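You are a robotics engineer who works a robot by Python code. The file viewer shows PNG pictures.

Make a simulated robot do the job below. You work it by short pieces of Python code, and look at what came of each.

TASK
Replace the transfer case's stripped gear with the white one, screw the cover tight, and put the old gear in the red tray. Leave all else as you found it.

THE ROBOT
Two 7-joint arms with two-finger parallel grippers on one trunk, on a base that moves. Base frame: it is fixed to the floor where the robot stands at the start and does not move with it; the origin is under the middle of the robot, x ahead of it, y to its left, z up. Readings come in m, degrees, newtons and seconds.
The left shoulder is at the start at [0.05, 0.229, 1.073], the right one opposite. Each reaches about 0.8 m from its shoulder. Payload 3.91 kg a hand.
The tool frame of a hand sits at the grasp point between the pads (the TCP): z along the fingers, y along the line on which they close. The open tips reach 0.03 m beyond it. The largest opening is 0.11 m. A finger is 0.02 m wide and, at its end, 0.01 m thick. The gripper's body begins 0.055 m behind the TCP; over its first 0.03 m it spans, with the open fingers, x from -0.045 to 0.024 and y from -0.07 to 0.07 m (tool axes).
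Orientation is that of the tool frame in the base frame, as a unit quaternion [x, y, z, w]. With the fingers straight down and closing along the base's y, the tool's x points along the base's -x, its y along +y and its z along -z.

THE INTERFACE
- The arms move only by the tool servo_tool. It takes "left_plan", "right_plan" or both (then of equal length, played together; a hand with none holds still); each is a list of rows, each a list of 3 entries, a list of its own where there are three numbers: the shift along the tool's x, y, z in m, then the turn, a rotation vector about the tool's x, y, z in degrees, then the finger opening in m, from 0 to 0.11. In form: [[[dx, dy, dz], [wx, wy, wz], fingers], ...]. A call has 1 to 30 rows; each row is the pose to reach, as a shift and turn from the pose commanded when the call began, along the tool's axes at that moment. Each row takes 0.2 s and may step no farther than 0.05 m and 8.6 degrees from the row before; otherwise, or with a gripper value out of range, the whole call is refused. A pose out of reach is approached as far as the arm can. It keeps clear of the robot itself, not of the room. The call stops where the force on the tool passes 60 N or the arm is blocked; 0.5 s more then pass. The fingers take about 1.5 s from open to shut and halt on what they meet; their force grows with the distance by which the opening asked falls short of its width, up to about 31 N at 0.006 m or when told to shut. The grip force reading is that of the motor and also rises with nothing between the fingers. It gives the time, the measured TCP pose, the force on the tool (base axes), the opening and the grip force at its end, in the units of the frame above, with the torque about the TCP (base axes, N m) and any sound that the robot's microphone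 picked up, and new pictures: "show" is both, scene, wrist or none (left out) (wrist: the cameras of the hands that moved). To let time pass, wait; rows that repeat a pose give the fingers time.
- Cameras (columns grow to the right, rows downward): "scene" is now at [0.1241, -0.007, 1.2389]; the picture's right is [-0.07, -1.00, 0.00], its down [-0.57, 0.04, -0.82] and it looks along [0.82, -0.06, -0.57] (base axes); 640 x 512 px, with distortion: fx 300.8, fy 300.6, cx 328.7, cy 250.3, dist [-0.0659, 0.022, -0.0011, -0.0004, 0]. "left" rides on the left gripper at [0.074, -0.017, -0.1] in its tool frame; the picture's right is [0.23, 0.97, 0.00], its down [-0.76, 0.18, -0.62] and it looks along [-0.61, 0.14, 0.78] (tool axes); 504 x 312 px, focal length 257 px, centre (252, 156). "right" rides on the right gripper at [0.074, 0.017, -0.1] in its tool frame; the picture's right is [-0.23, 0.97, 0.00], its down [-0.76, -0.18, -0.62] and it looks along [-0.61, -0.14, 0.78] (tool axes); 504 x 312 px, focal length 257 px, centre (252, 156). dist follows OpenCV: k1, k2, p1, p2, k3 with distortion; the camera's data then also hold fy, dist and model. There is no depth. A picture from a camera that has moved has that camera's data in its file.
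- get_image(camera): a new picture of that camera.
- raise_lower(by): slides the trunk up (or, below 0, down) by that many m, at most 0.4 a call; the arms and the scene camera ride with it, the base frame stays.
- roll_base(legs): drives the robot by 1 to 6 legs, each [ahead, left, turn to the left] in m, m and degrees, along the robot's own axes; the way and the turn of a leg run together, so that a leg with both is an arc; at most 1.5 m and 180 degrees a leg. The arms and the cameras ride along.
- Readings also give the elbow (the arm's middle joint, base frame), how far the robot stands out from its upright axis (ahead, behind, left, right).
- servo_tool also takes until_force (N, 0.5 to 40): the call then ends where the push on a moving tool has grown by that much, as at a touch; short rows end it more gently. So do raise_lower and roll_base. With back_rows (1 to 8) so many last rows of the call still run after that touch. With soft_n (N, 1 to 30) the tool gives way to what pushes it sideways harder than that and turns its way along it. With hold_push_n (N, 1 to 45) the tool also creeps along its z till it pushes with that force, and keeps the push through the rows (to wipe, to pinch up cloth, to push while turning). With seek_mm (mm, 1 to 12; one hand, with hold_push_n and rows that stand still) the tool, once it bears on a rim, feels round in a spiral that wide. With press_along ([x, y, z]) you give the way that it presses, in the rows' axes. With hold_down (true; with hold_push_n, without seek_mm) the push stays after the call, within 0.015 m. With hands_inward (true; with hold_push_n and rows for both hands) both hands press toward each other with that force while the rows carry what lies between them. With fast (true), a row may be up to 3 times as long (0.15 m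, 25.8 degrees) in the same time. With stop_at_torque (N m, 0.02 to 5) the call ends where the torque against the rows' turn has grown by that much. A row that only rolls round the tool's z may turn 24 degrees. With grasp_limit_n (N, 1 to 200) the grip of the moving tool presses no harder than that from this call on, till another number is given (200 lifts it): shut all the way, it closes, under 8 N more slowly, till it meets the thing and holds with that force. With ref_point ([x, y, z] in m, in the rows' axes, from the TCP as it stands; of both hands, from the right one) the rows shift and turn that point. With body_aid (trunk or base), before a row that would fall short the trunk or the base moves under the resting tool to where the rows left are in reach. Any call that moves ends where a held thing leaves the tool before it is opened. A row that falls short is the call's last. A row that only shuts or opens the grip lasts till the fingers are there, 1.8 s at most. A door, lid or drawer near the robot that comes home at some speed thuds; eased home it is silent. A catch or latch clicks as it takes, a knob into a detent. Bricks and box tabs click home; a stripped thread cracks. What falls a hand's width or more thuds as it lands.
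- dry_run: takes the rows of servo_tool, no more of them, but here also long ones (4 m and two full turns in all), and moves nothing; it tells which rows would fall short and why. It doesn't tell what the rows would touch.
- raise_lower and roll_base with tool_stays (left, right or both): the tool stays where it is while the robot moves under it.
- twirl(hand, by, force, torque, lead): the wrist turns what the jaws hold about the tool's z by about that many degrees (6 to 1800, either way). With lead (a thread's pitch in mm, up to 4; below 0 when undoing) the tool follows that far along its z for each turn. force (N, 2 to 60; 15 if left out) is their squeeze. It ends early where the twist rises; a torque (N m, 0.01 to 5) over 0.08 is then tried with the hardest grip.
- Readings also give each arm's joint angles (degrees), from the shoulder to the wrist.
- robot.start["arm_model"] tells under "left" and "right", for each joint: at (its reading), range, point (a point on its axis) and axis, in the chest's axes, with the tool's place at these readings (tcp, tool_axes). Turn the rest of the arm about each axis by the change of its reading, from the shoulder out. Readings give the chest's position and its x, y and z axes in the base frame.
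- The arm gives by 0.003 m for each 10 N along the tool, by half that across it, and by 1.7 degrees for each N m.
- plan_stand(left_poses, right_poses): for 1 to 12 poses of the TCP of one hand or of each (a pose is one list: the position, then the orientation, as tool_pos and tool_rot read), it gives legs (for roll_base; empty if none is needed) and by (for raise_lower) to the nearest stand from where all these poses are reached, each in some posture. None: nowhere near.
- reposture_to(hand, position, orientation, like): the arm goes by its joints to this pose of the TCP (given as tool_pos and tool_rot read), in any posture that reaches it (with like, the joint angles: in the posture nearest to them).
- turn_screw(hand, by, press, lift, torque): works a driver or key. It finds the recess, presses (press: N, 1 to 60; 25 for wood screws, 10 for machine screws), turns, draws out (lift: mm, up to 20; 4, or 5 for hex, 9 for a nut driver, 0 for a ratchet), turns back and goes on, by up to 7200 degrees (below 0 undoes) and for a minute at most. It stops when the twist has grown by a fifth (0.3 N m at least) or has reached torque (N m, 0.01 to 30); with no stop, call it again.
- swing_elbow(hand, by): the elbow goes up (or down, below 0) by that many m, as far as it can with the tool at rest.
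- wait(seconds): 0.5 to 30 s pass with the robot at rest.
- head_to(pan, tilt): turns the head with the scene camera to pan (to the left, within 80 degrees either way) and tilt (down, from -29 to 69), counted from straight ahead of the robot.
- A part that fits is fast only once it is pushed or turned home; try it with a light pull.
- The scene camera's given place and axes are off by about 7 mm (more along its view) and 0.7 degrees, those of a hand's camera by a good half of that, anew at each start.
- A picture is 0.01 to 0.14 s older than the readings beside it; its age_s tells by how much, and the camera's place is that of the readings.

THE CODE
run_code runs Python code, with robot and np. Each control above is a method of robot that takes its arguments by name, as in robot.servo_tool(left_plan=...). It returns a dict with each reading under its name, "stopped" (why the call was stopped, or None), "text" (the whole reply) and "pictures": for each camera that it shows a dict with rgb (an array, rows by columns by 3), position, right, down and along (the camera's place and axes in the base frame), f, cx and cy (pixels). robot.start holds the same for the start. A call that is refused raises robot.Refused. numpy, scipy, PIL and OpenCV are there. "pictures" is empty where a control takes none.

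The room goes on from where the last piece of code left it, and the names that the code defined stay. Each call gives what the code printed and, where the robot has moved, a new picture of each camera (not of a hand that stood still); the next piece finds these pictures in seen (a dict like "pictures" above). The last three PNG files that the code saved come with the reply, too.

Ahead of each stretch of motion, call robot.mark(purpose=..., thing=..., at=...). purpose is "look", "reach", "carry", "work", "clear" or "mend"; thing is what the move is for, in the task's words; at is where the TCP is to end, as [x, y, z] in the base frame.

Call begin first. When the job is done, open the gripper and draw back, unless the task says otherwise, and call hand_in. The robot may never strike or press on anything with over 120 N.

Request:
begin()

```text
The code runs in /workdir/runs/start0.
t: 0.0
left_tool_pos: [0.3507, 0.2265, 1.0074]
left_tool_rot: [0.0, 1.0, 0.0, 0.0]
left_wrist_force: [0.1, 0.1, -0.3]
left_torque: [0.01, -0.02, -0.02]
left_width: 0.1101
left_grasp_force: 0.0
left_joint angles: [88.7, 56.8, -62.2, 123.6, 104.9, -112.4, 69.6]
left_elbow: [0.2387, 0.4818, 1.0777]
right_tool_pos: [0.407, -0.0903, 1.0372]
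right_tool_rot: [-0.001, 1.0, 0.0, 0.0]
right_wrist_force: [1.0, 0.3, -0.1]
right_torque: [0.04, 0.0, 0.03]
right_width: 0.1104
right_grasp_force: 0.0
right_joint angles: [93.1, 26.6, -64.8, 102.6, -80.8, 115.2, -101.3]
right_elbow: [0.3326, -0.3498, 1.0967]
trunk travel left (down, up): [-0.293, 0.21]
robot x, y, heading: [0.0006, -0.0001, -0.0]
stands out: [0.452, 0.295, 0.546, 0.418]
chest position: [0.0001, -0.0003, 1.0729]
chest axes: [[1.0, 0.0, 0.0], [0.0, 1.0, 0.0], [0.0, 0.0, 1.0]]
head pan, tilt: [-4.2, 34.6]
at 0 s; pictures: scene, right, left
```

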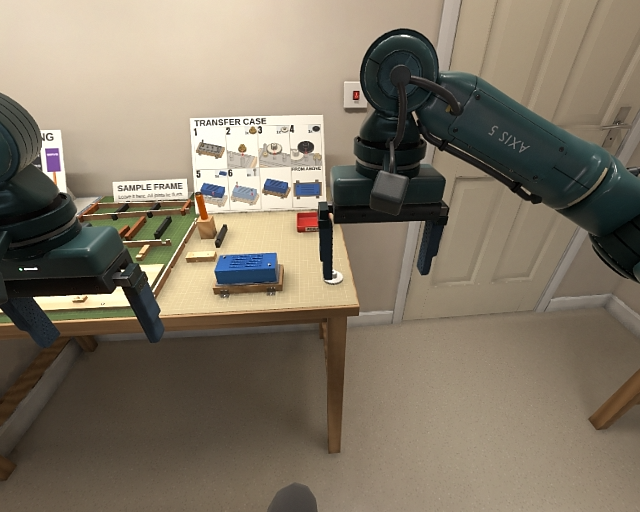

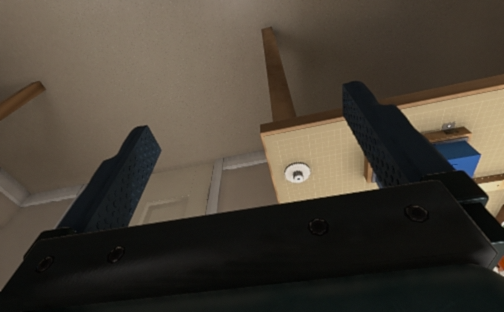

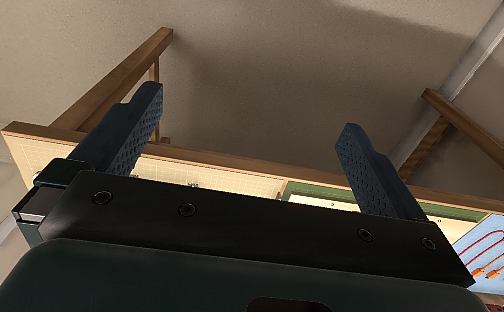

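```python
import numpy as np, cv2
from PIL import Image
print(robot.start.keys())
print(robot.start['arm_model'])
r=robot.get_image(camera='scene')
print(r.keys())
p=r['pictures']['scene']
print({k:v for k,v in p.items() if k!='rgb'})
def crop(p,box,s,name):
    im=Image.fromarray(np.asarray(p['rgb']).astype(np.uint8)).crop(box)
    im=im.resize((int(im.width*s),int(im.height*s)),Image.BICUBIC); im.save(name)
crop(p,(180,105,340,225),7,'a.png')
crop(p,(160,180,370,330),6,'b.png')
```

```text
dict_keys(['stopped', 'text', 't', 'left_tool_pos', 'left_tool_rot', 'left_wrist_force', 'left_torque', 'left_width', 'left_grasp_force', 'left_joint angles', 'left_elbow', 'right_tool_pos', 'right_tool_rot', 'right_wrist_force', 'right_torque', 'right_width', 'right_grasp_force', 'right_joint angles', 'right_elbow', 'trunk travel left (down, up)', 'robot x, y, heading', 'stands out', 'chest position', 'chest axes', 'head pan, tilt', 'pictures', 'arm_model'])
{'left': {'at': [88.66, 56.79, -62.16, 123.56, 104.93, -112.41, 69.58], 'range': [[-66.0, 170.0], [-23.0, 147.0], [-147.0, 147.0], [2.0, 144.0], [-164.0, 164.0], [-115.0, 115.0], [-172.0, 172.0]], 'point': [[0.05, 0.1646, 0.0], [0.05, 0.229, 0.0], [0.1009, 0.3068, -0.0012], [0.2347, 0.4787, 0.005], [0.2832, 0.4041, 0.0464], [0.349, 0.2275, 0.1243], [0.349, 0.2274, 0.0693]], 'axis': [[0.0, -1.0, 0.0], [0.0235, 0.0, 0.9997], [-0.5475, -0.8367, 0.0128], [0.3698, -0.2557, -0.8932], [-0.3229, 0.8661, -0.3817], [-0.937, -0.3492, 0.0004], [0.0002, 0.0006, 1.0]], 'slides': [False, False, False, False, False, False, False], 'tcp': [0.349, 0.2274, -0.0657], 'tool_axes': [[-1.0, -0.0004, 0.0002], [-0.0004, 1.0, -0.0006], [-0.0002, -0.0006, -1.0]]}, 'right': {'at': [93.14, 26.56, -64.84, 102.6, -80.76, 115.16, -101.26], 'range': [[-66.0, 170.0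], [-23.0, 147.0], [-147.0, 147.0], [2.0, 144.0], [-164.0, 164.0], [-115.0, 115.0], [-172.0, 172.0]], 'point': [[0.05, -0.1646, 0.0], [0.05, -0.229, 0.0], [0.1331, -0.2706, 0.0046], [0.3345, -0.3514, 0.0241], [0.3706, -0.2714, 0.0679], [0.4066, -0.0903, 0.1546], [0.4066, -0.0903, 0.0996]], 'axis': [[0.0, -1.0, 0.0], [0.0549, 0.0, -0.9985], [0.8931, -0.4471, 0.0491], [-0.2394, -0.3803, 0.8933], [0.1768, 0.8876, 0.4252], [-0.9807, 0.1953, 0.0], [0.0, 0.0001, -1.0]], 'slides': [False, False, False, False, False, False, False], 'tcp': [0.4066, -0.0903, -0.0354], 'tool_axes': [[-1.0, 0.0001, 0.0], [0.0001, 1.0, 0.0001], [0.0, 0.0001, -1.0]]}}
dict_keys(['stopped', 'text', 'taken', 'pictures'])
{'position': array([ 0.1241, -0.007 ,  1.2389]), 'right': array([-0.074 , -0.9973,  0.    ]), 'down': array([-0.5665,  0.042 , -0.823 ]), 'along': array([ 0.8207, -0.0609, -0.568 ]), 'f': 300.8, 'cx': 328.7, 'cy': 250.3, 'fy': 300.6, 'dist': array([-0.0659,  0.022 , -0.0011, -0.0004,  0.    ]), 'model': 'radial', 'age_s': 0.103}
at 0 s; pictures: a.png, b.png
```

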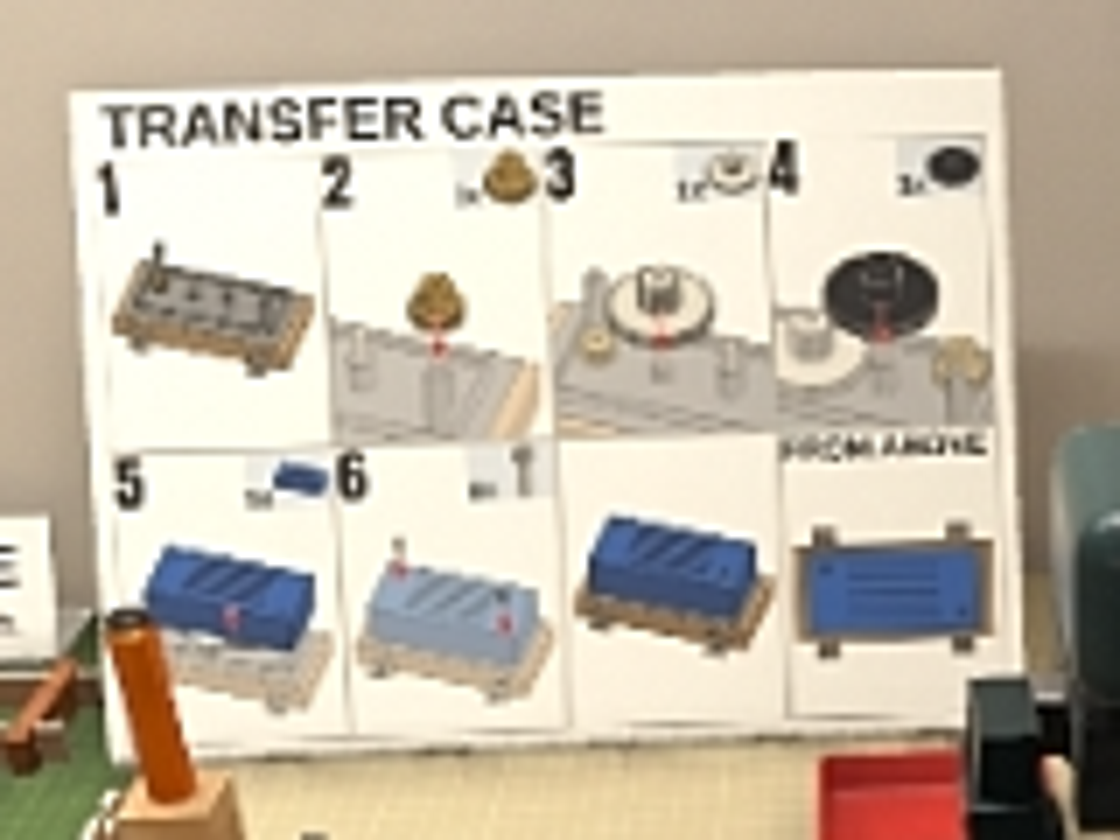

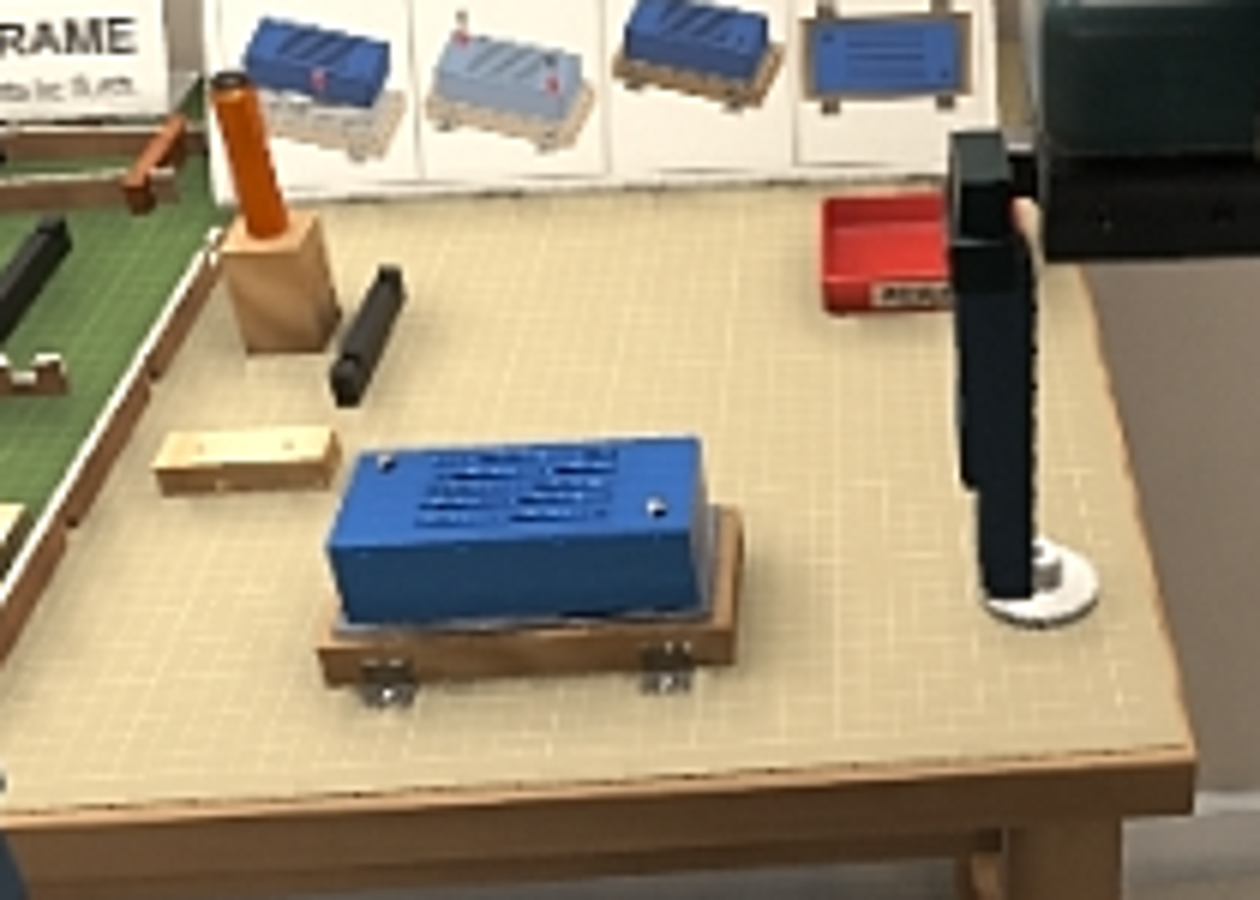

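```python
from scipy.spatial.transform import Rotation as Rot
def K(p): return np.array([[p['f'],0,p['cx']],[0,p.get('fy',p['f']),p['cy']],[0,0,1.]])
def D(p): return np.asarray(p.get('dist',np.zeros(5)),float)
def Rc(p):
    M=np.array([p['right'],p['down'],p['along']],float).T
    u,s,vt=np.linalg.svd(M); return u@vt
def ray(p,u,v):
    n=cv2.undistortPoints(np.array([[[u,v]]],float),K(p),D(p))[0,0]
    d=Rc(p)@np.array([n[0],n[1],1.]); return np.array(p['position'],float),d/np.linalg.norm(d)
def onz(p,u,v,z):
    o,d=ray(p,u,v); return o+d*(z-o[2])/d[2]
def proj(p,X):
    X=np.atleast_2d(np.array(X,float)); c=(X-p['position'])@Rc(p)
    uv,_=cv2.projectPoints(c,np.zeros(3),np.zeros(3),K(p),D(p)); return uv.reshape(-1,2)
def tri(*obs):
    A=np.zeros((3,3));b=np.zeros(3)
    for p,u,v in obs:
        o,d=ray(p,u,v);M=np.eye(3)-np.outer(d,d);A+=M;b+=M@o
    X=np.linalg.solve(A,b)
    return X,[np.round(proj(p,X)[0]-[u,v],1) for p,u,v in obs]
np.set_printoptions(precision=4,suppress=True)
S0=robot.start['pictures']['scene'];R0=robot.start['pictures']['right'];L0=robot.start['pictures']['left']
print('corner',tri((S0,358.5,305),(R0,260,132)))
print('leg foot',onz(S0,334,453,0),onz(R0,267,28,0))
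print('gear',tri((S0,333.3,277),(R0,297,172.5)))
crop(R0,(250,90,504,230),5,'a.png')
crop(S0,(0,120,220,340),5,'b.png')
```

```text
corner (array([ 0.5502, -0.1046,  0.8056]), [array([3. , 0.6]), array([3.9, 0.3])])
leg foot [ 0.5872 -0.0614  0.    ] [ 0.5847 -0.0677  0.    ]
gear (array([ 0.6728, -0.0617,  0.7788]), [array([1.2, 0.8]), array([1.7, 0.8])])
at 0 s; pictures: a.png, b.png
```

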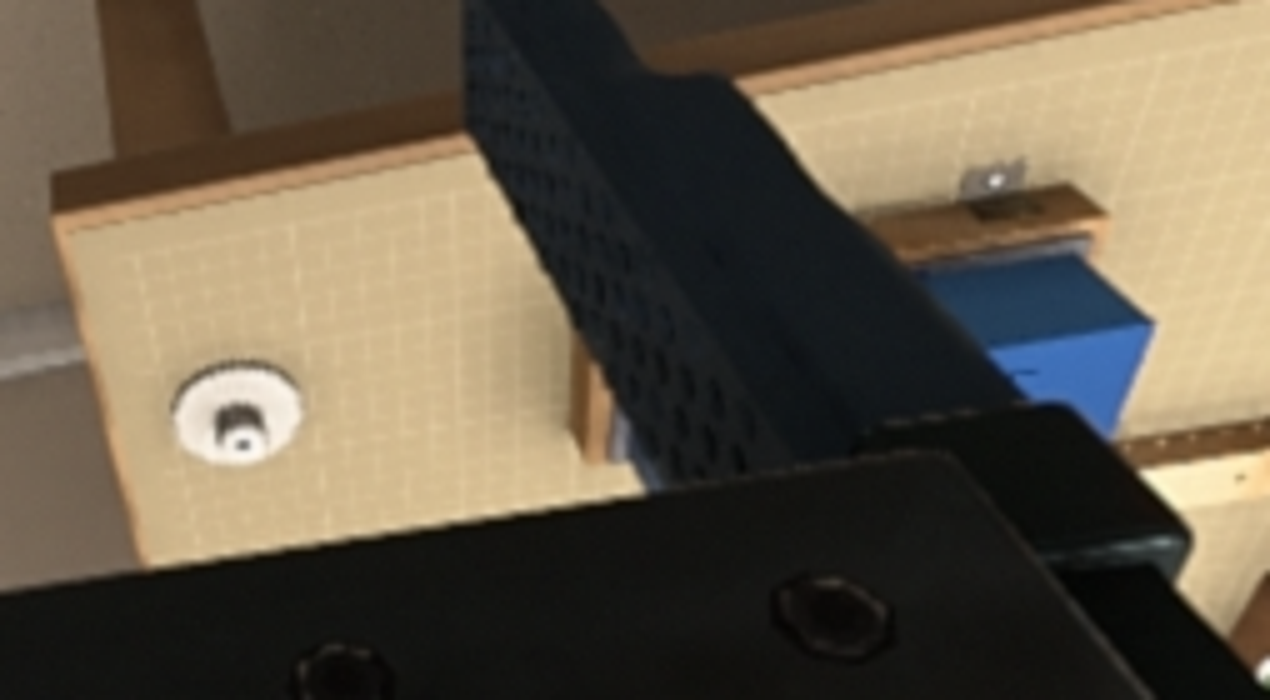

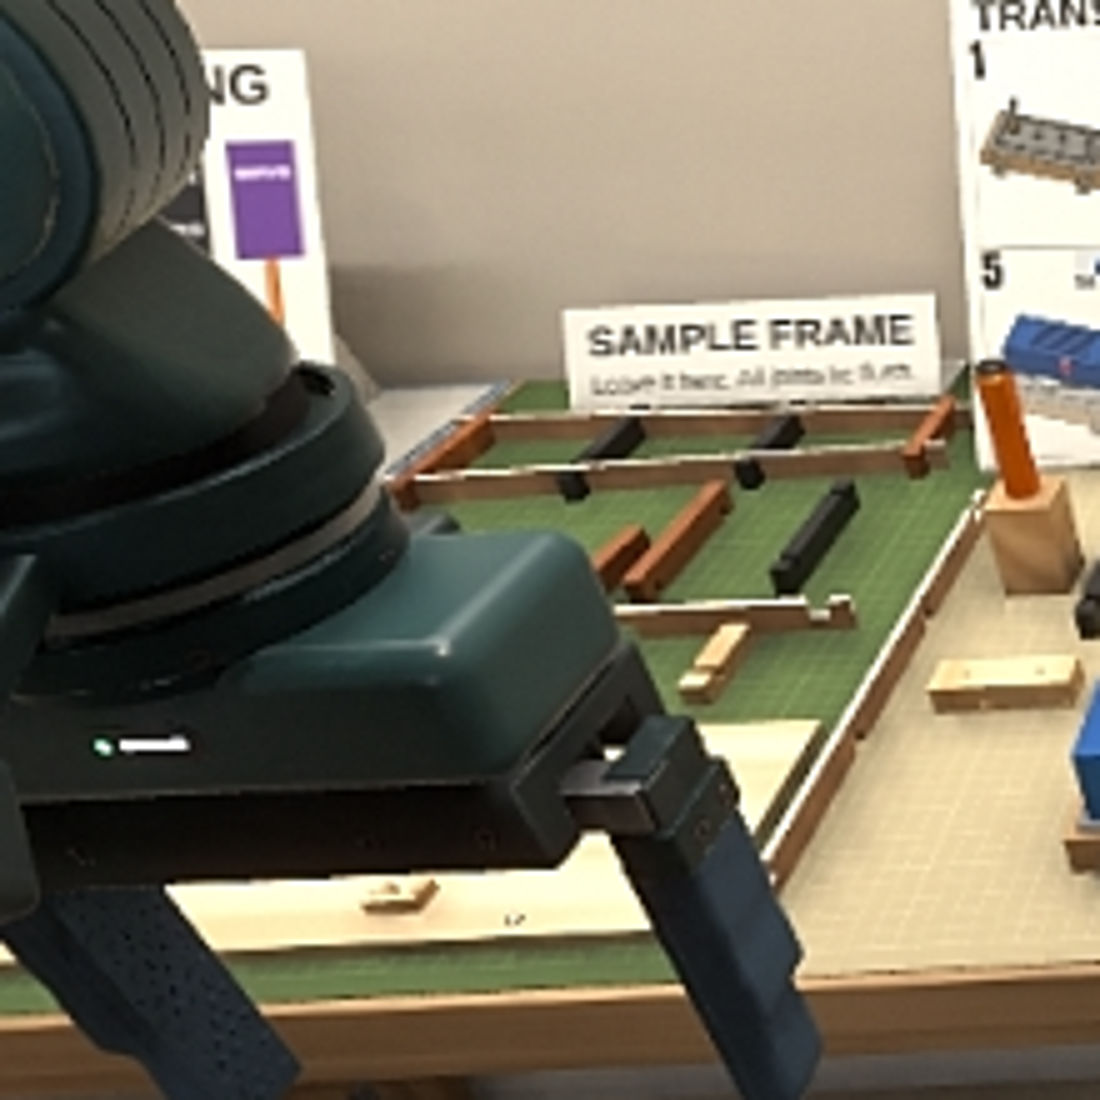

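```python
print('corner L',tri((S0,358.5,305),(R0,260.3,133),(L0,1,133)))
print('cover FL',tri((S0,214.5,271),(R0,481,154)))
print('bracket',tri((S0,224.3,295.5),(R0,449,126),(L0,193,185)))
zt=0.78
for n,(u,v,z) in dict(coverFL=(214.5,271,zt+.06),coverFR=(275.5,268,zt+.06),coverBR=(276.5,253,zt+.06),coverBL=(220,255.5,zt+.06),s1=(224,257,zt+.06),s2=(269,264.5,zt+.06),
   blockL=(187,262,zt),blockR=(215,261,zt),holderL=(201,238.5,zt),holderR=(214,238.5,zt),tray=(298,232,zt),gear=(333.3,277,zt+.005),barF=(217,247,zt),barB=(226,228,zt),cardL=(196,214,zt),cardR=(326,209,zt),edge=(358.5,305,zt),edge2=(165,316,zt)).items():
    print(n,onz(S0,u,v,z))
print(robot.start['text'])
```

```text
corner L (array([ 0.5689, -0.1075,  0.7843]), [array([2.3, 1.4]), array([3.6, 1.8]), array([-0.8, -0.6])])
cover FL (array([0.6316, 0.1961, 0.8467]), [array([0. , 0.1]), array([0.1, 0.1])])
bracket (array([0.6169, 0.1838, 0.7865]), [array([0.4, 1.1]), array([ 0.1, -0.8]), array([-0.1,  2.1])])
coverFL [0.6405 0.1998 0.84  ]
coverFR [0.6419 0.0696 0.84  ]
coverBR [0.6984 0.0712 0.84  ]
coverBL [0.6978 0.2006 0.84  ]
s1 [0.6911 0.19   0.84  ]
s2 [0.6554 0.0847 0.84  ]
blockL [0.7609 0.3115 0.78  ]
blockR [0.7602 0.2394 0.78  ]
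holderL [0.8738 0.3062 0.78  ]
holderR [0.8709 0.2681 0.78  ]
tray [0.8886 0.027  0.78  ]
gear [ 0.6686 -0.0583  0.785 ]
barF [0.8256 0.2492 0.78  ]
barB [0.9288 0.2456 0.78  ]
cardL [1.0298 0.3653 0.78  ]
cardR [ 1.0313 -0.0652  0.78  ]
edge [ 0.5776 -0.1043  0.78  ]
edge2 [0.5727 0.2997 0.78  ]
t: 0.0
left_tool_pos: [0.3507, 0.2265, 1.0074]
left_tool_rot: [0.0, 1.0, 0.0, 0.0]
left_wrist_force: [0.1, 0.1, -0.3]
left_torque: [0.01, -0.02, -0.02]
left_width: 0.1101
left_grasp_force: 0.0
left_joint angles: [88.7, 56.8, -62.2, 123.6, 104.9, -112.4, 69.6]
left_elbow: [0.2387, 0.4818, 1.0777]
right_tool_pos: [0.407, -0.0903, 1.0372]
right_tool_rot: [-0.001, 1.0, 0.0, 0.0]
right_wrist_force: [1.0, 0.3, -0.1]
right_torque: [0.04, 0.0, 0.03]
right_width: 0.1104
right_grasp_force: 0.0
right_joint angles: [93.1, 26.6, -64.8, 102.6, -80.8, 115.2, -101.3]
right_elbow: [0.3326, -0.3498, 1.0967]
trunk travel left (down, up): [-0.293, 0.21]
robot x, y, heading: [0.0006, -0.0001, -0.0]
stands out: [0.452, 0.295, 0.546, 0.418]
chest position: [0.0001, -0.0003, 1.0729]
chest axes: [[1.0, 0.0, 0.0], [0.0, 1.0, 0.0], [0.0, 0.0, 1.0]]
head pan, tilt: [-4.2, 34.6]
at 0 s; pictures: none, as the robot has not moved
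```

```python
q=[0,1,0,0]
print(robot.plan_stand(left_poses=[[0.885,0.285,0.93]+q,[0.885,0.285,1.02]+q,[0.685,0.187,1.0]+q,[0.65,0.083,1.0]+q],
  right_poses=[[0.667,-0.058,0.82]+q,[0.92,-0.01,0.84]+q,[0.77,0.29,0.84]+q,[0.685,0.187,0.88]+q,[0.65,0.083,0.88]+q])['text'])
robot.mark(purpose='look',thing='transfer case',at=robot.start['right_tool_pos'])
r=robot.head_to(pan=0,tilt=55)
S1=r['pictures']['scene'];print(r['text'])
```

```text
legs: [[0.375, 0.225, 0.0]]
by: 0.1
t: 1.2
left_tool_pos: [0.3507, 0.2264, 1.0073]
left_tool_rot: [0.0, 1.0, 0.0, 0.0]
left_wrist_force: [-0.7, -0.9, 0.7]
left_torque: [0.02, 0.0, -0.01]
left_width: 0.1101
left_grasp_force: 0.2
left_joint angles: [88.7, 56.8, -62.2, 123.6, 104.9, -112.4, 69.6]
left_elbow: [0.2387, 0.4818, 1.0777]
right_tool_pos: [0.407, -0.0903, 1.0372]
right_tool_rot: [-0.001, 1.0, 0.0, 0.0]
right_wrist_force: [0.6, 0.0, 0.1]
right_torque: [0.0, 0.01, 0.0]
right_width: 0.1104
right_grasp_force: 0.0
right_joint angles: [93.1, 26.6, -64.8, 102.6, -80.8, 115.2, -101.3]
right_elbow: [0.3326, -0.3498, 1.0967]
trunk travel left (down, up): [-0.293, 0.21]
robot x, y, heading: [0.0006, -0.0001, -0.0]
stands out: [0.452, 0.295, 0.546, 0.418]
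chest position: [0.0001, -0.0003, 1.0729]
chest axes: [[1.0, 0.0, 0.0], [0.0, 1.0, 0.0], [0.0, 0.0, 1.0]]
head pan, tilt: [-0.1, 54.8]
at 1 s; pictures: scene
```

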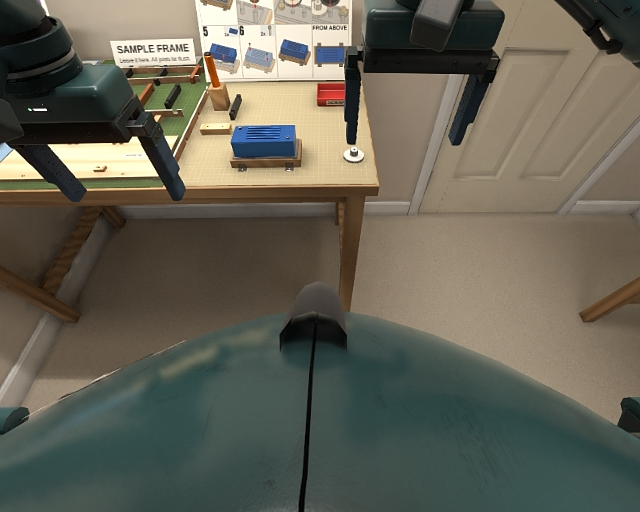

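```python
from scipy.optimize import least_squares
AM=robot.start['arm_model']
def fk(hand,qd):
    m=AM[hand];R=np.eye(3);t=np.zeros(3);pts=[]
    for i in range(7):
        a=np.array(m['axis'][i]);a/=np.linalg.norm(a);p=np.array(m['point'][i])
        pts.append(R@p+t)
        Ri=Rot.from_rotvec(a*np.radians(qd[i]-m['at'][i])).as_matrix()
        t=t+R@(p-Ri@p);R=R@Ri
    return R@np.array(m['tcp'])+t,R@np.array(m['tool_axes']).T,pts
def Rdown(yaw=0): return Rot.from_euler('z',yaw,degrees=True).as_matrix()@np.diag([-1.,1,-1])
def ik(hand,P,Rm,chest,q0=None):
    m=AM[hand];rg=np.array(m['range']);q0=np.clip(np.array(m['at'] if q0 is None else q0,float),rg[:,0]+1,rg[:,1]-1)
    def f(q):
        p,R,_=fk(hand,q)
        return np.r_[(p+chest-P)*1000,Rot.from_matrix(R.T@Rm).as_rotvec()*200,(q-q0)*0.003]
    s=least_squares(f,q0,bounds=(rg[:,0],rg[:,1]));return np.round(s.x),round(float(np.linalg.norm(s.fun[:6])),1)
print(S1['position'], onz(S1,78,320,0),onz(S1,583,320,0))
print('driver top',tri((S0,198.3,193.5),(S1,207,53)))
for z in (0.9,0.92,0.94): print(onz(S1,207,53,z),onz(S0,198.3,193.5,z))
for h in (0.0,0.08):
  ch=np.array([0.30,0.24,1.073+h]);print('h',h)
  for P in ([0.88,0.285,0.92],[0.88,0.285,1.0],[0.685,0.187,0.99],[0.65,0.083,0.99]): print('L',P,ik('left',np.array(P),Rdown(),ch))
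  for P in ([0.667,-0.058,0.82],[0.91,-0.01,0.83],[0.77,0.29,0.84],[0.685,0.187,0.88],[0.65,0.083,0.88]): print('R',P,ik('right',np.array(P),Rdown(),ch))
crop(S1,(180,40,380,190),6,'a.png')
```

```text
[ 0.1063 -0.      1.2082] [0.5842 1.0938 0.    ] [ 0.5815 -1.1134  0.    ]
driver top (array([0.9085, 0.2949, 0.904 ]), [array([-0.3, -0. ]), array([0.3, 0.1])])
[0.9196 0.2998 0.9   ] [0.9176 0.2976 0.9   ]
[0.8668 0.2803 0.92  ] [0.8708 0.2796 0.92  ]
[0.8141 0.2609 0.94  ] [0.824  0.2616 0.94  ]
h 0.0
L [0.88, 0.285, 0.92] (array([ 89.,   7., -80.,  54.,  84., -98.,  46.]), 0.0)
L [0.88, 0.285, 1.0] (array([  97.,    4.,  -78.,   48.,   87., -104.,   44.]), 0.0)
L [0.685, 0.187, 0.99] (array([  94.,    5.,  -75.,   92.,   95., -106.,   89.]), 0.0)
L [0.65, 0.083, 0.99] (array([  96.,  -14.,  -76.,   78.,   94., -103.,   93.]), 0.0)
R [0.667, -0.058, 0.82] (array([  70.,   71.,  -79.,  122., -100.,   86., -129.]), 0.0)
R [0.91, -0.01, 0.83] (array([  80.,   28.,  -80.,   53., -100.,   89., -155.]), 0.0)
R [0.77, 0.29, 0.84] (array([  79.,    3.,  -83.,   76., -102.,   93., -109.]), 0.0)
R [0.685, 0.187, 0.88] (array([ 78.,  25., -77., 111., -98., 101., -96.]), 0.0)
R [0.65, 0.083, 0.88] (array([  75.,   47.,  -74.,  127.,  -95.,  100., -102.]), 0.0)
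h 0.08
L [0.88, 0.285, 0.92] (array([ 82.,   7., -83.,  54.,  80., -90.,  46.]), 0.0)
L [0.88, 0.285, 1.0] (array([ 89.,   7., -80.,  54.,  84., -98.,  46.]), 0.0)
L [0.685, 0.187, 0.99] (array([  84.,    6.,  -79.,   96.,   85., -101.,   89.]), 0.0)
L [0.65, 0.083, 0.99] (array([ 87., -13., -82.,  81.,  85., -98.,  93.]), 0.0)
R [0.667, -0.058, 0.82] (array([  62.,   68.,  -86.,  117., -109.,   75., -129.]), 0.0)
R [0.91, -0.01, 0.83] (array([  73.,   25.,  -82.,   47., -102.,   81., -158.]), 0.0)
R [0.77, 0.29, 0.84] (array([  72.,    2.,  -88.,   71., -107.,   86., -111.]), 0.0)
R [0.685, 0.187, 0.88] (array([  70.,   26.,  -84.,  109., -107.,   93.,  -99.]), 0.0)
R [0.65, 0.083, 0.88] (array([  67.,   47.,  -82.,  125., -108.,   91., -104.]), 0.0)
at 1 s; pictures: a.png
```

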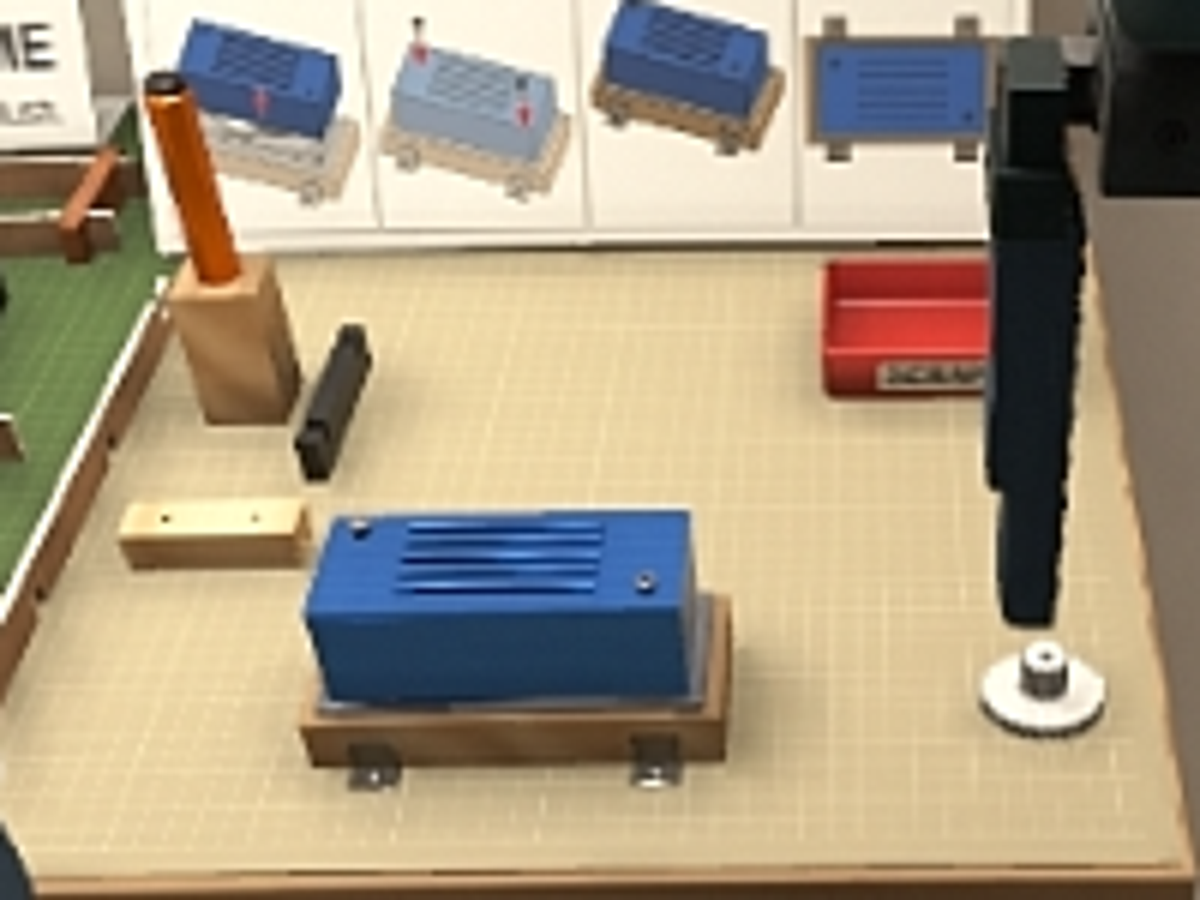

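```python
robot.mark(purpose='reach',thing='transfer case',at=[0.687,0.11,1.037])
r=robot.roll_base(legs=[[0.28,0.20,0]])
print(r['text']);ST=r
def pic(c): return robot.get_image(camera=c)['pictures'][c]
def avg(c,n=6):
    ps=[pic(c) for i in range(n)];p=dict(ps[-1]);p['rgb']=np.mean([np.asarray(x['rgb'],float) for x in ps],0);return p
S2=avg('scene');R2=avg('right');L2=avg('left')
crop(S2,(200,0,600,340),3,'a.png');crop(R2,(0,0,504,312),2.5,'b.png');crop(L2,(0,0,504,312),2.5,'c.png')
```

```text
t: 3.7
left_tool_pos: [0.6285, 0.4263, 1.0074]
left_tool_rot: [0.0, 1.0, 0.0, 0.0]
left_wrist_force: [-0.4, 0.8, -0.2]
left_torque: [0.02, 0.0, 0.0]
left_width: 0.1101
left_grasp_force: 0.0
left_joint angles: [88.6, 56.8, -62.2, 123.5, 104.9, -112.4, 69.6]
left_elbow: [0.518, 0.6789, 1.0788]
right_tool_pos: [0.6857, 0.1075, 1.0376]
right_tool_rot: [-0.001, 1.0, 0.0, 0.0]
right_wrist_force: [0.9, -0.7, 1.1]
right_torque: [0.0, 0.01, -0.02]
right_width: 0.1104
right_grasp_force: 0.1
right_joint angles: [93.2, 26.5, -64.8, 102.6, -80.7, 115.2, -101.3]
right_elbow: [0.6121, -0.1566, 1.0955]
trunk travel left (down, up): [-0.293, 0.21]
robot x, y, heading: [0.2829, 0.1991, -0.2]
stands out: [0.451, 0.295, 0.546, 0.418]
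chest position: [0.2801, 0.1983, 1.0723]
chest axes: [[1.0, 0.0, 0.0004], [0.0, 1.0, 0.0001], [-0.0004, -0.0001, 1.0]]
head pan, tilt: [-0.1, 54.8]
at 4 s; pictures: scene, right, left, a.png, b.png, c.png
```

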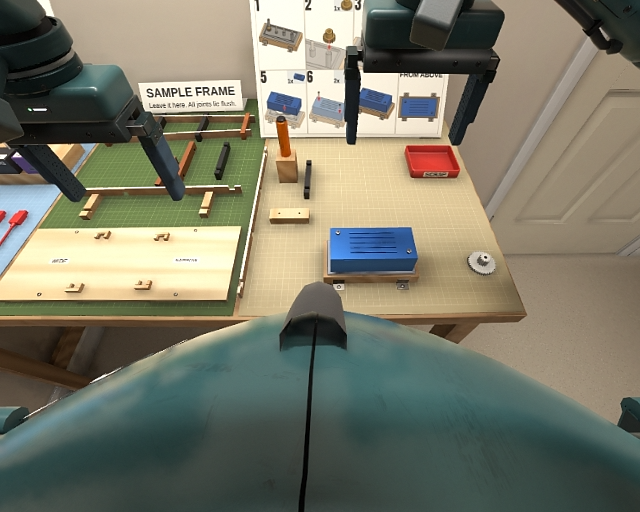

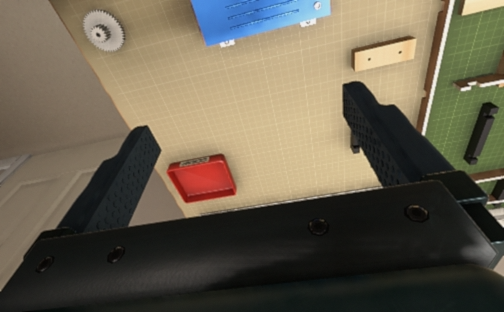

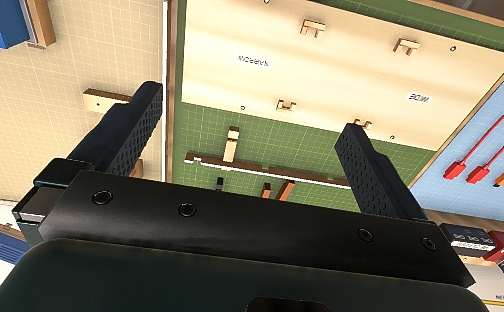

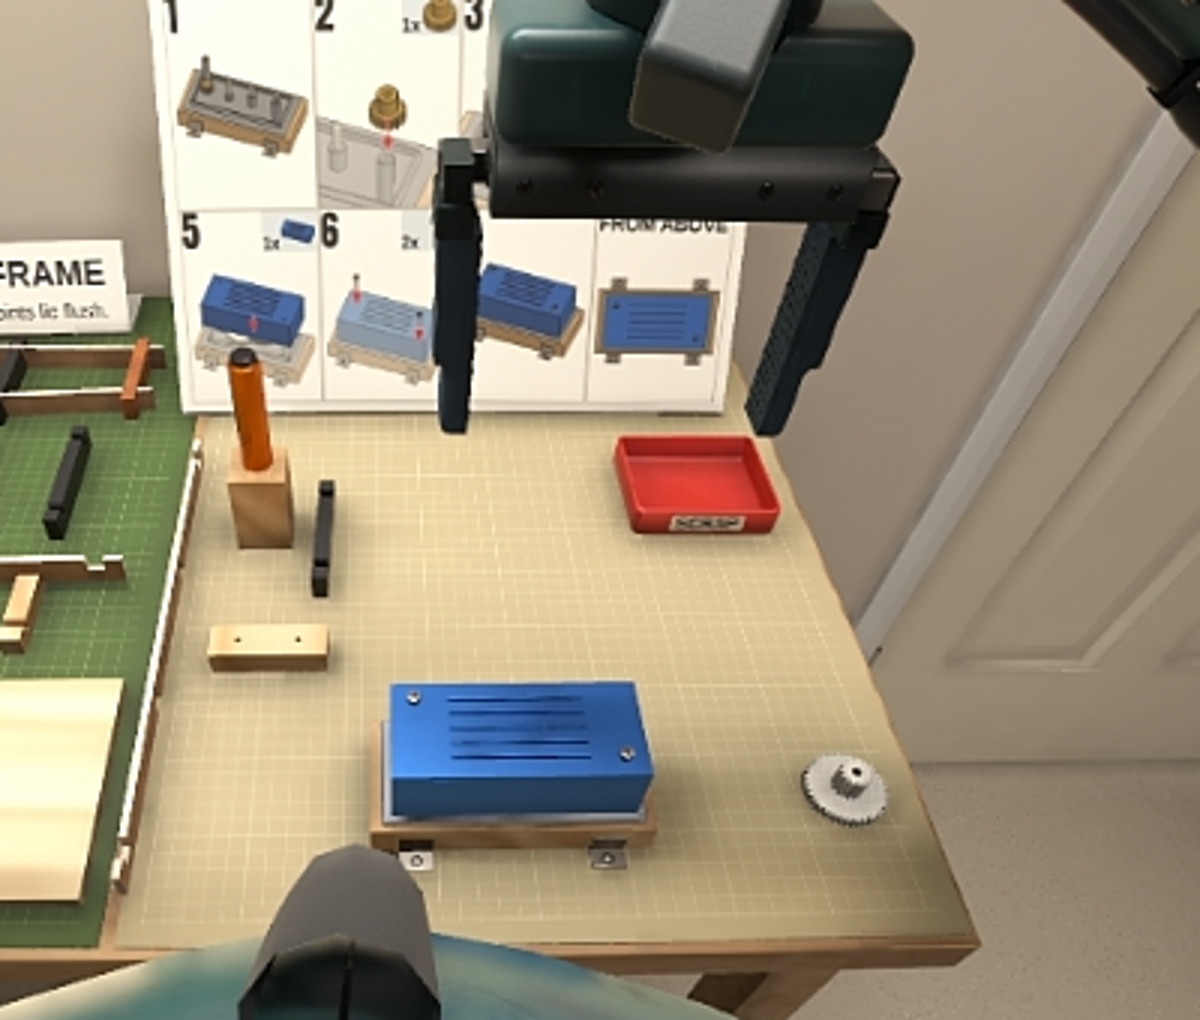

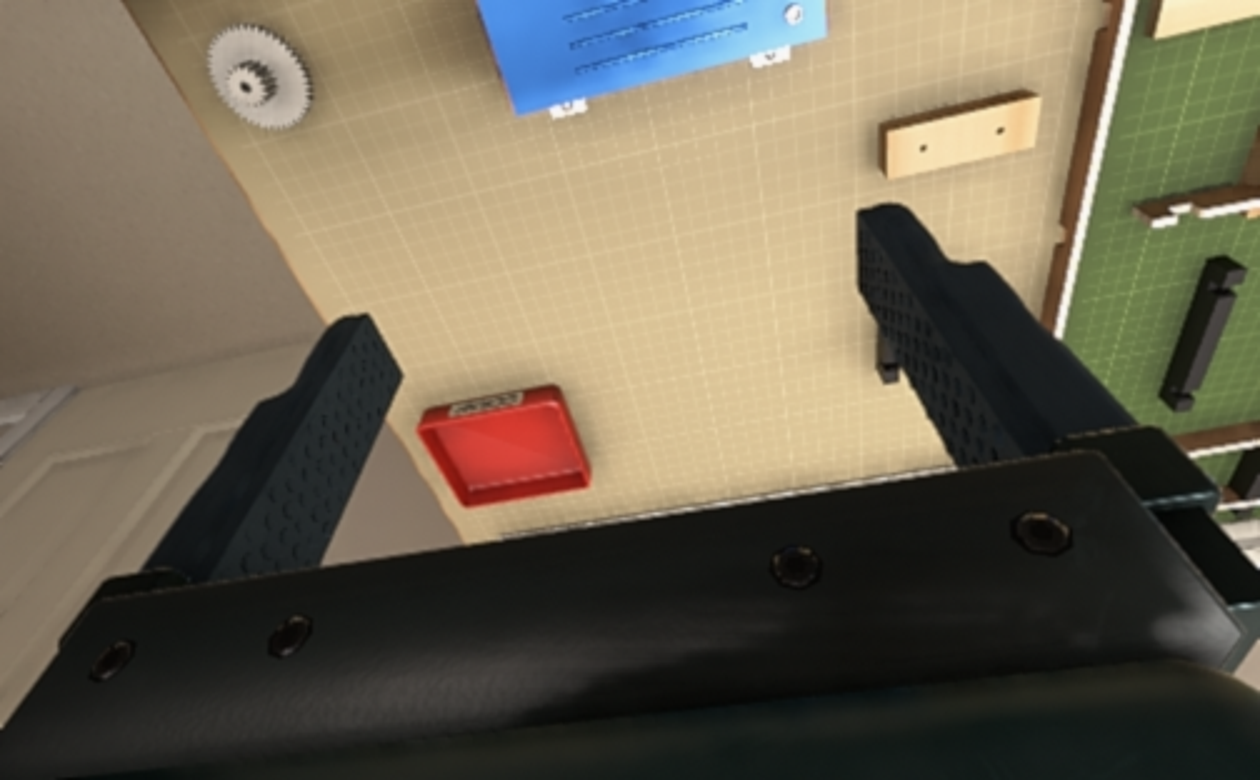

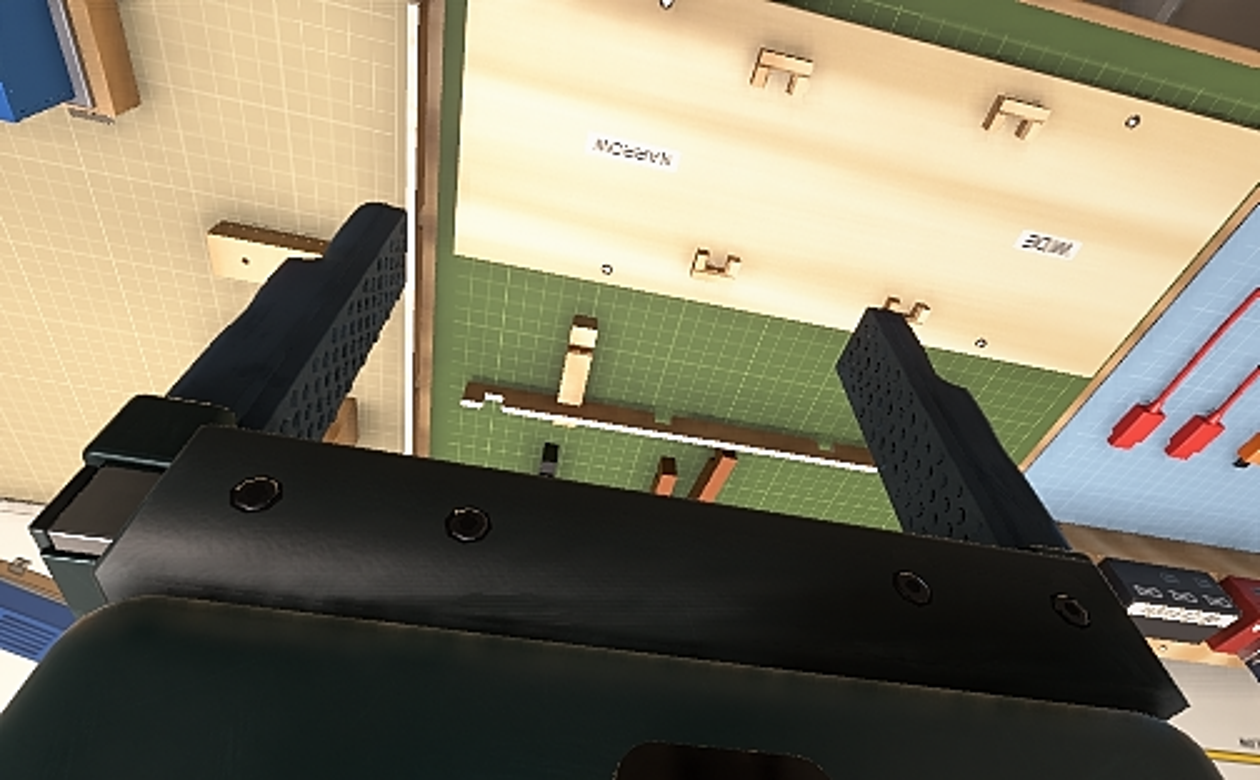

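```python
from PIL import ImageDraw
def zoom(p,cu,cv,hw,hh=None,s=10,marks=(),step=None,gamma=1.0):
    hh=hh or hw;x0,y0=int(round(cu-hw)),int(round(cv-hh));x1,y1=x0+2*hw,y0+2*hh
    a=255*(np.clip(np.asarray(p['rgb'],float),0,255)/255)**gamma
    im=Image.fromarray(a.astype(np.uint8)).crop((x0,y0,x1,y1));im=im.resize((im.width*s,im.height*s),Image.BICUBIC)
    d=ImageDraw.Draw(im);step=step or (5 if s>=10 else 10 if s>=4 else 20)
    for u in range(x0,x1):
        if u%step==0:
            X=(u-x0+.5)*s;d.line([X,0,X,6],fill=(255,0,255));d.text((X-8,7),str(u),fill=(255,0,255))
            for v in range(y0,y1):
                if v%step==0: Y=(v-y0+.5)*s;d.rectangle([X-.5,Y-.5,X+.5,Y+.5],fill=(255,0,255))
    for v in range(y0,y1):
        if v%step==0: Y=(v-y0+.5)*s;d.line([0,Y,6,Y],fill=(255,0,255));d.text((8,Y-5),str(v),fill=(255,0,255))
    for m in marks:
        X=(m[0]-x0+.5)*s;Y=(m[1]-y0+.5)*s;d.ellipse([X-1.5,Y-1.5,X+1.5,Y+1.5],fill=(0,255,0))
    return im
def sheet(ims,name,cols=3):
    w=max(i.width for i in ims)+4;h=max(i.height for i in ims)+4;rows=-(-len(ims)//cols)
    o=Image.new('RGB',(w*min(cols,len(ims)),h*rows))
    for k,i in enumerate(ims): o.paste(i,((k%cols)*w,(k//cols)*h))
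    o.save(name)
sheet([zoom(S2,287,150,25,40,s=12),zoom(S2,372,255,55,40,s=9)],'a.png')
sheet([zoom(R2,145,140,30,s=10,gamma=.5),zoom(R2,357,100,30,s=10,gamma=.5),zoom(L2,150,100,30,s=10,gamma=.5),zoom(L2,352,140,30,s=10,gamma=.5)],'b.png',2)
sheet([zoom(R2,317,15,20),zoom(R2,384,53,40,20,s=5),zoom(R2,103,31,25,s=8),zoom(S2,290,215,25,s=8),zoom(S2,482,263,20),zoom(S2,280,35,25,s=8)],'c.png')
print({k:v for k,v in R2.items() if k!='rgb'});print({k:v for k,v in S2.items() if k!='rgb'})
```

```text
{'position': array([0.6126, 0.1244, 1.1374]), 'right': array([0.2261, 0.9741, 0.0001]), 'down': array([ 0.762 , -0.177 ,  0.6228]), 'along': array([ 0.6068, -0.1408, -0.7824]), 'f': 257.1, 'cx': 252.0, 'cy': 156.0, 'age_s': 0.094}
{'position': array([0.3862, 0.1983, 1.2083]), 'right': array([-0.0009, -1.    , -0.0001]), 'down': array([-0.8174,  0.0008, -0.576 ]), 'along': array([ 0.576 , -0.0005, -0.8174]), 'f': 300.8, 'cx': 328.7, 'cy': 250.3, 'fy': 300.6, 'dist': array([-0.0659,  0.022 , -0.0011, -0.0004,  0.    ]), 'model': 'radial', 'age_s': 0.082}
at 4 s; pictures: a.png, b.png, c.png
```

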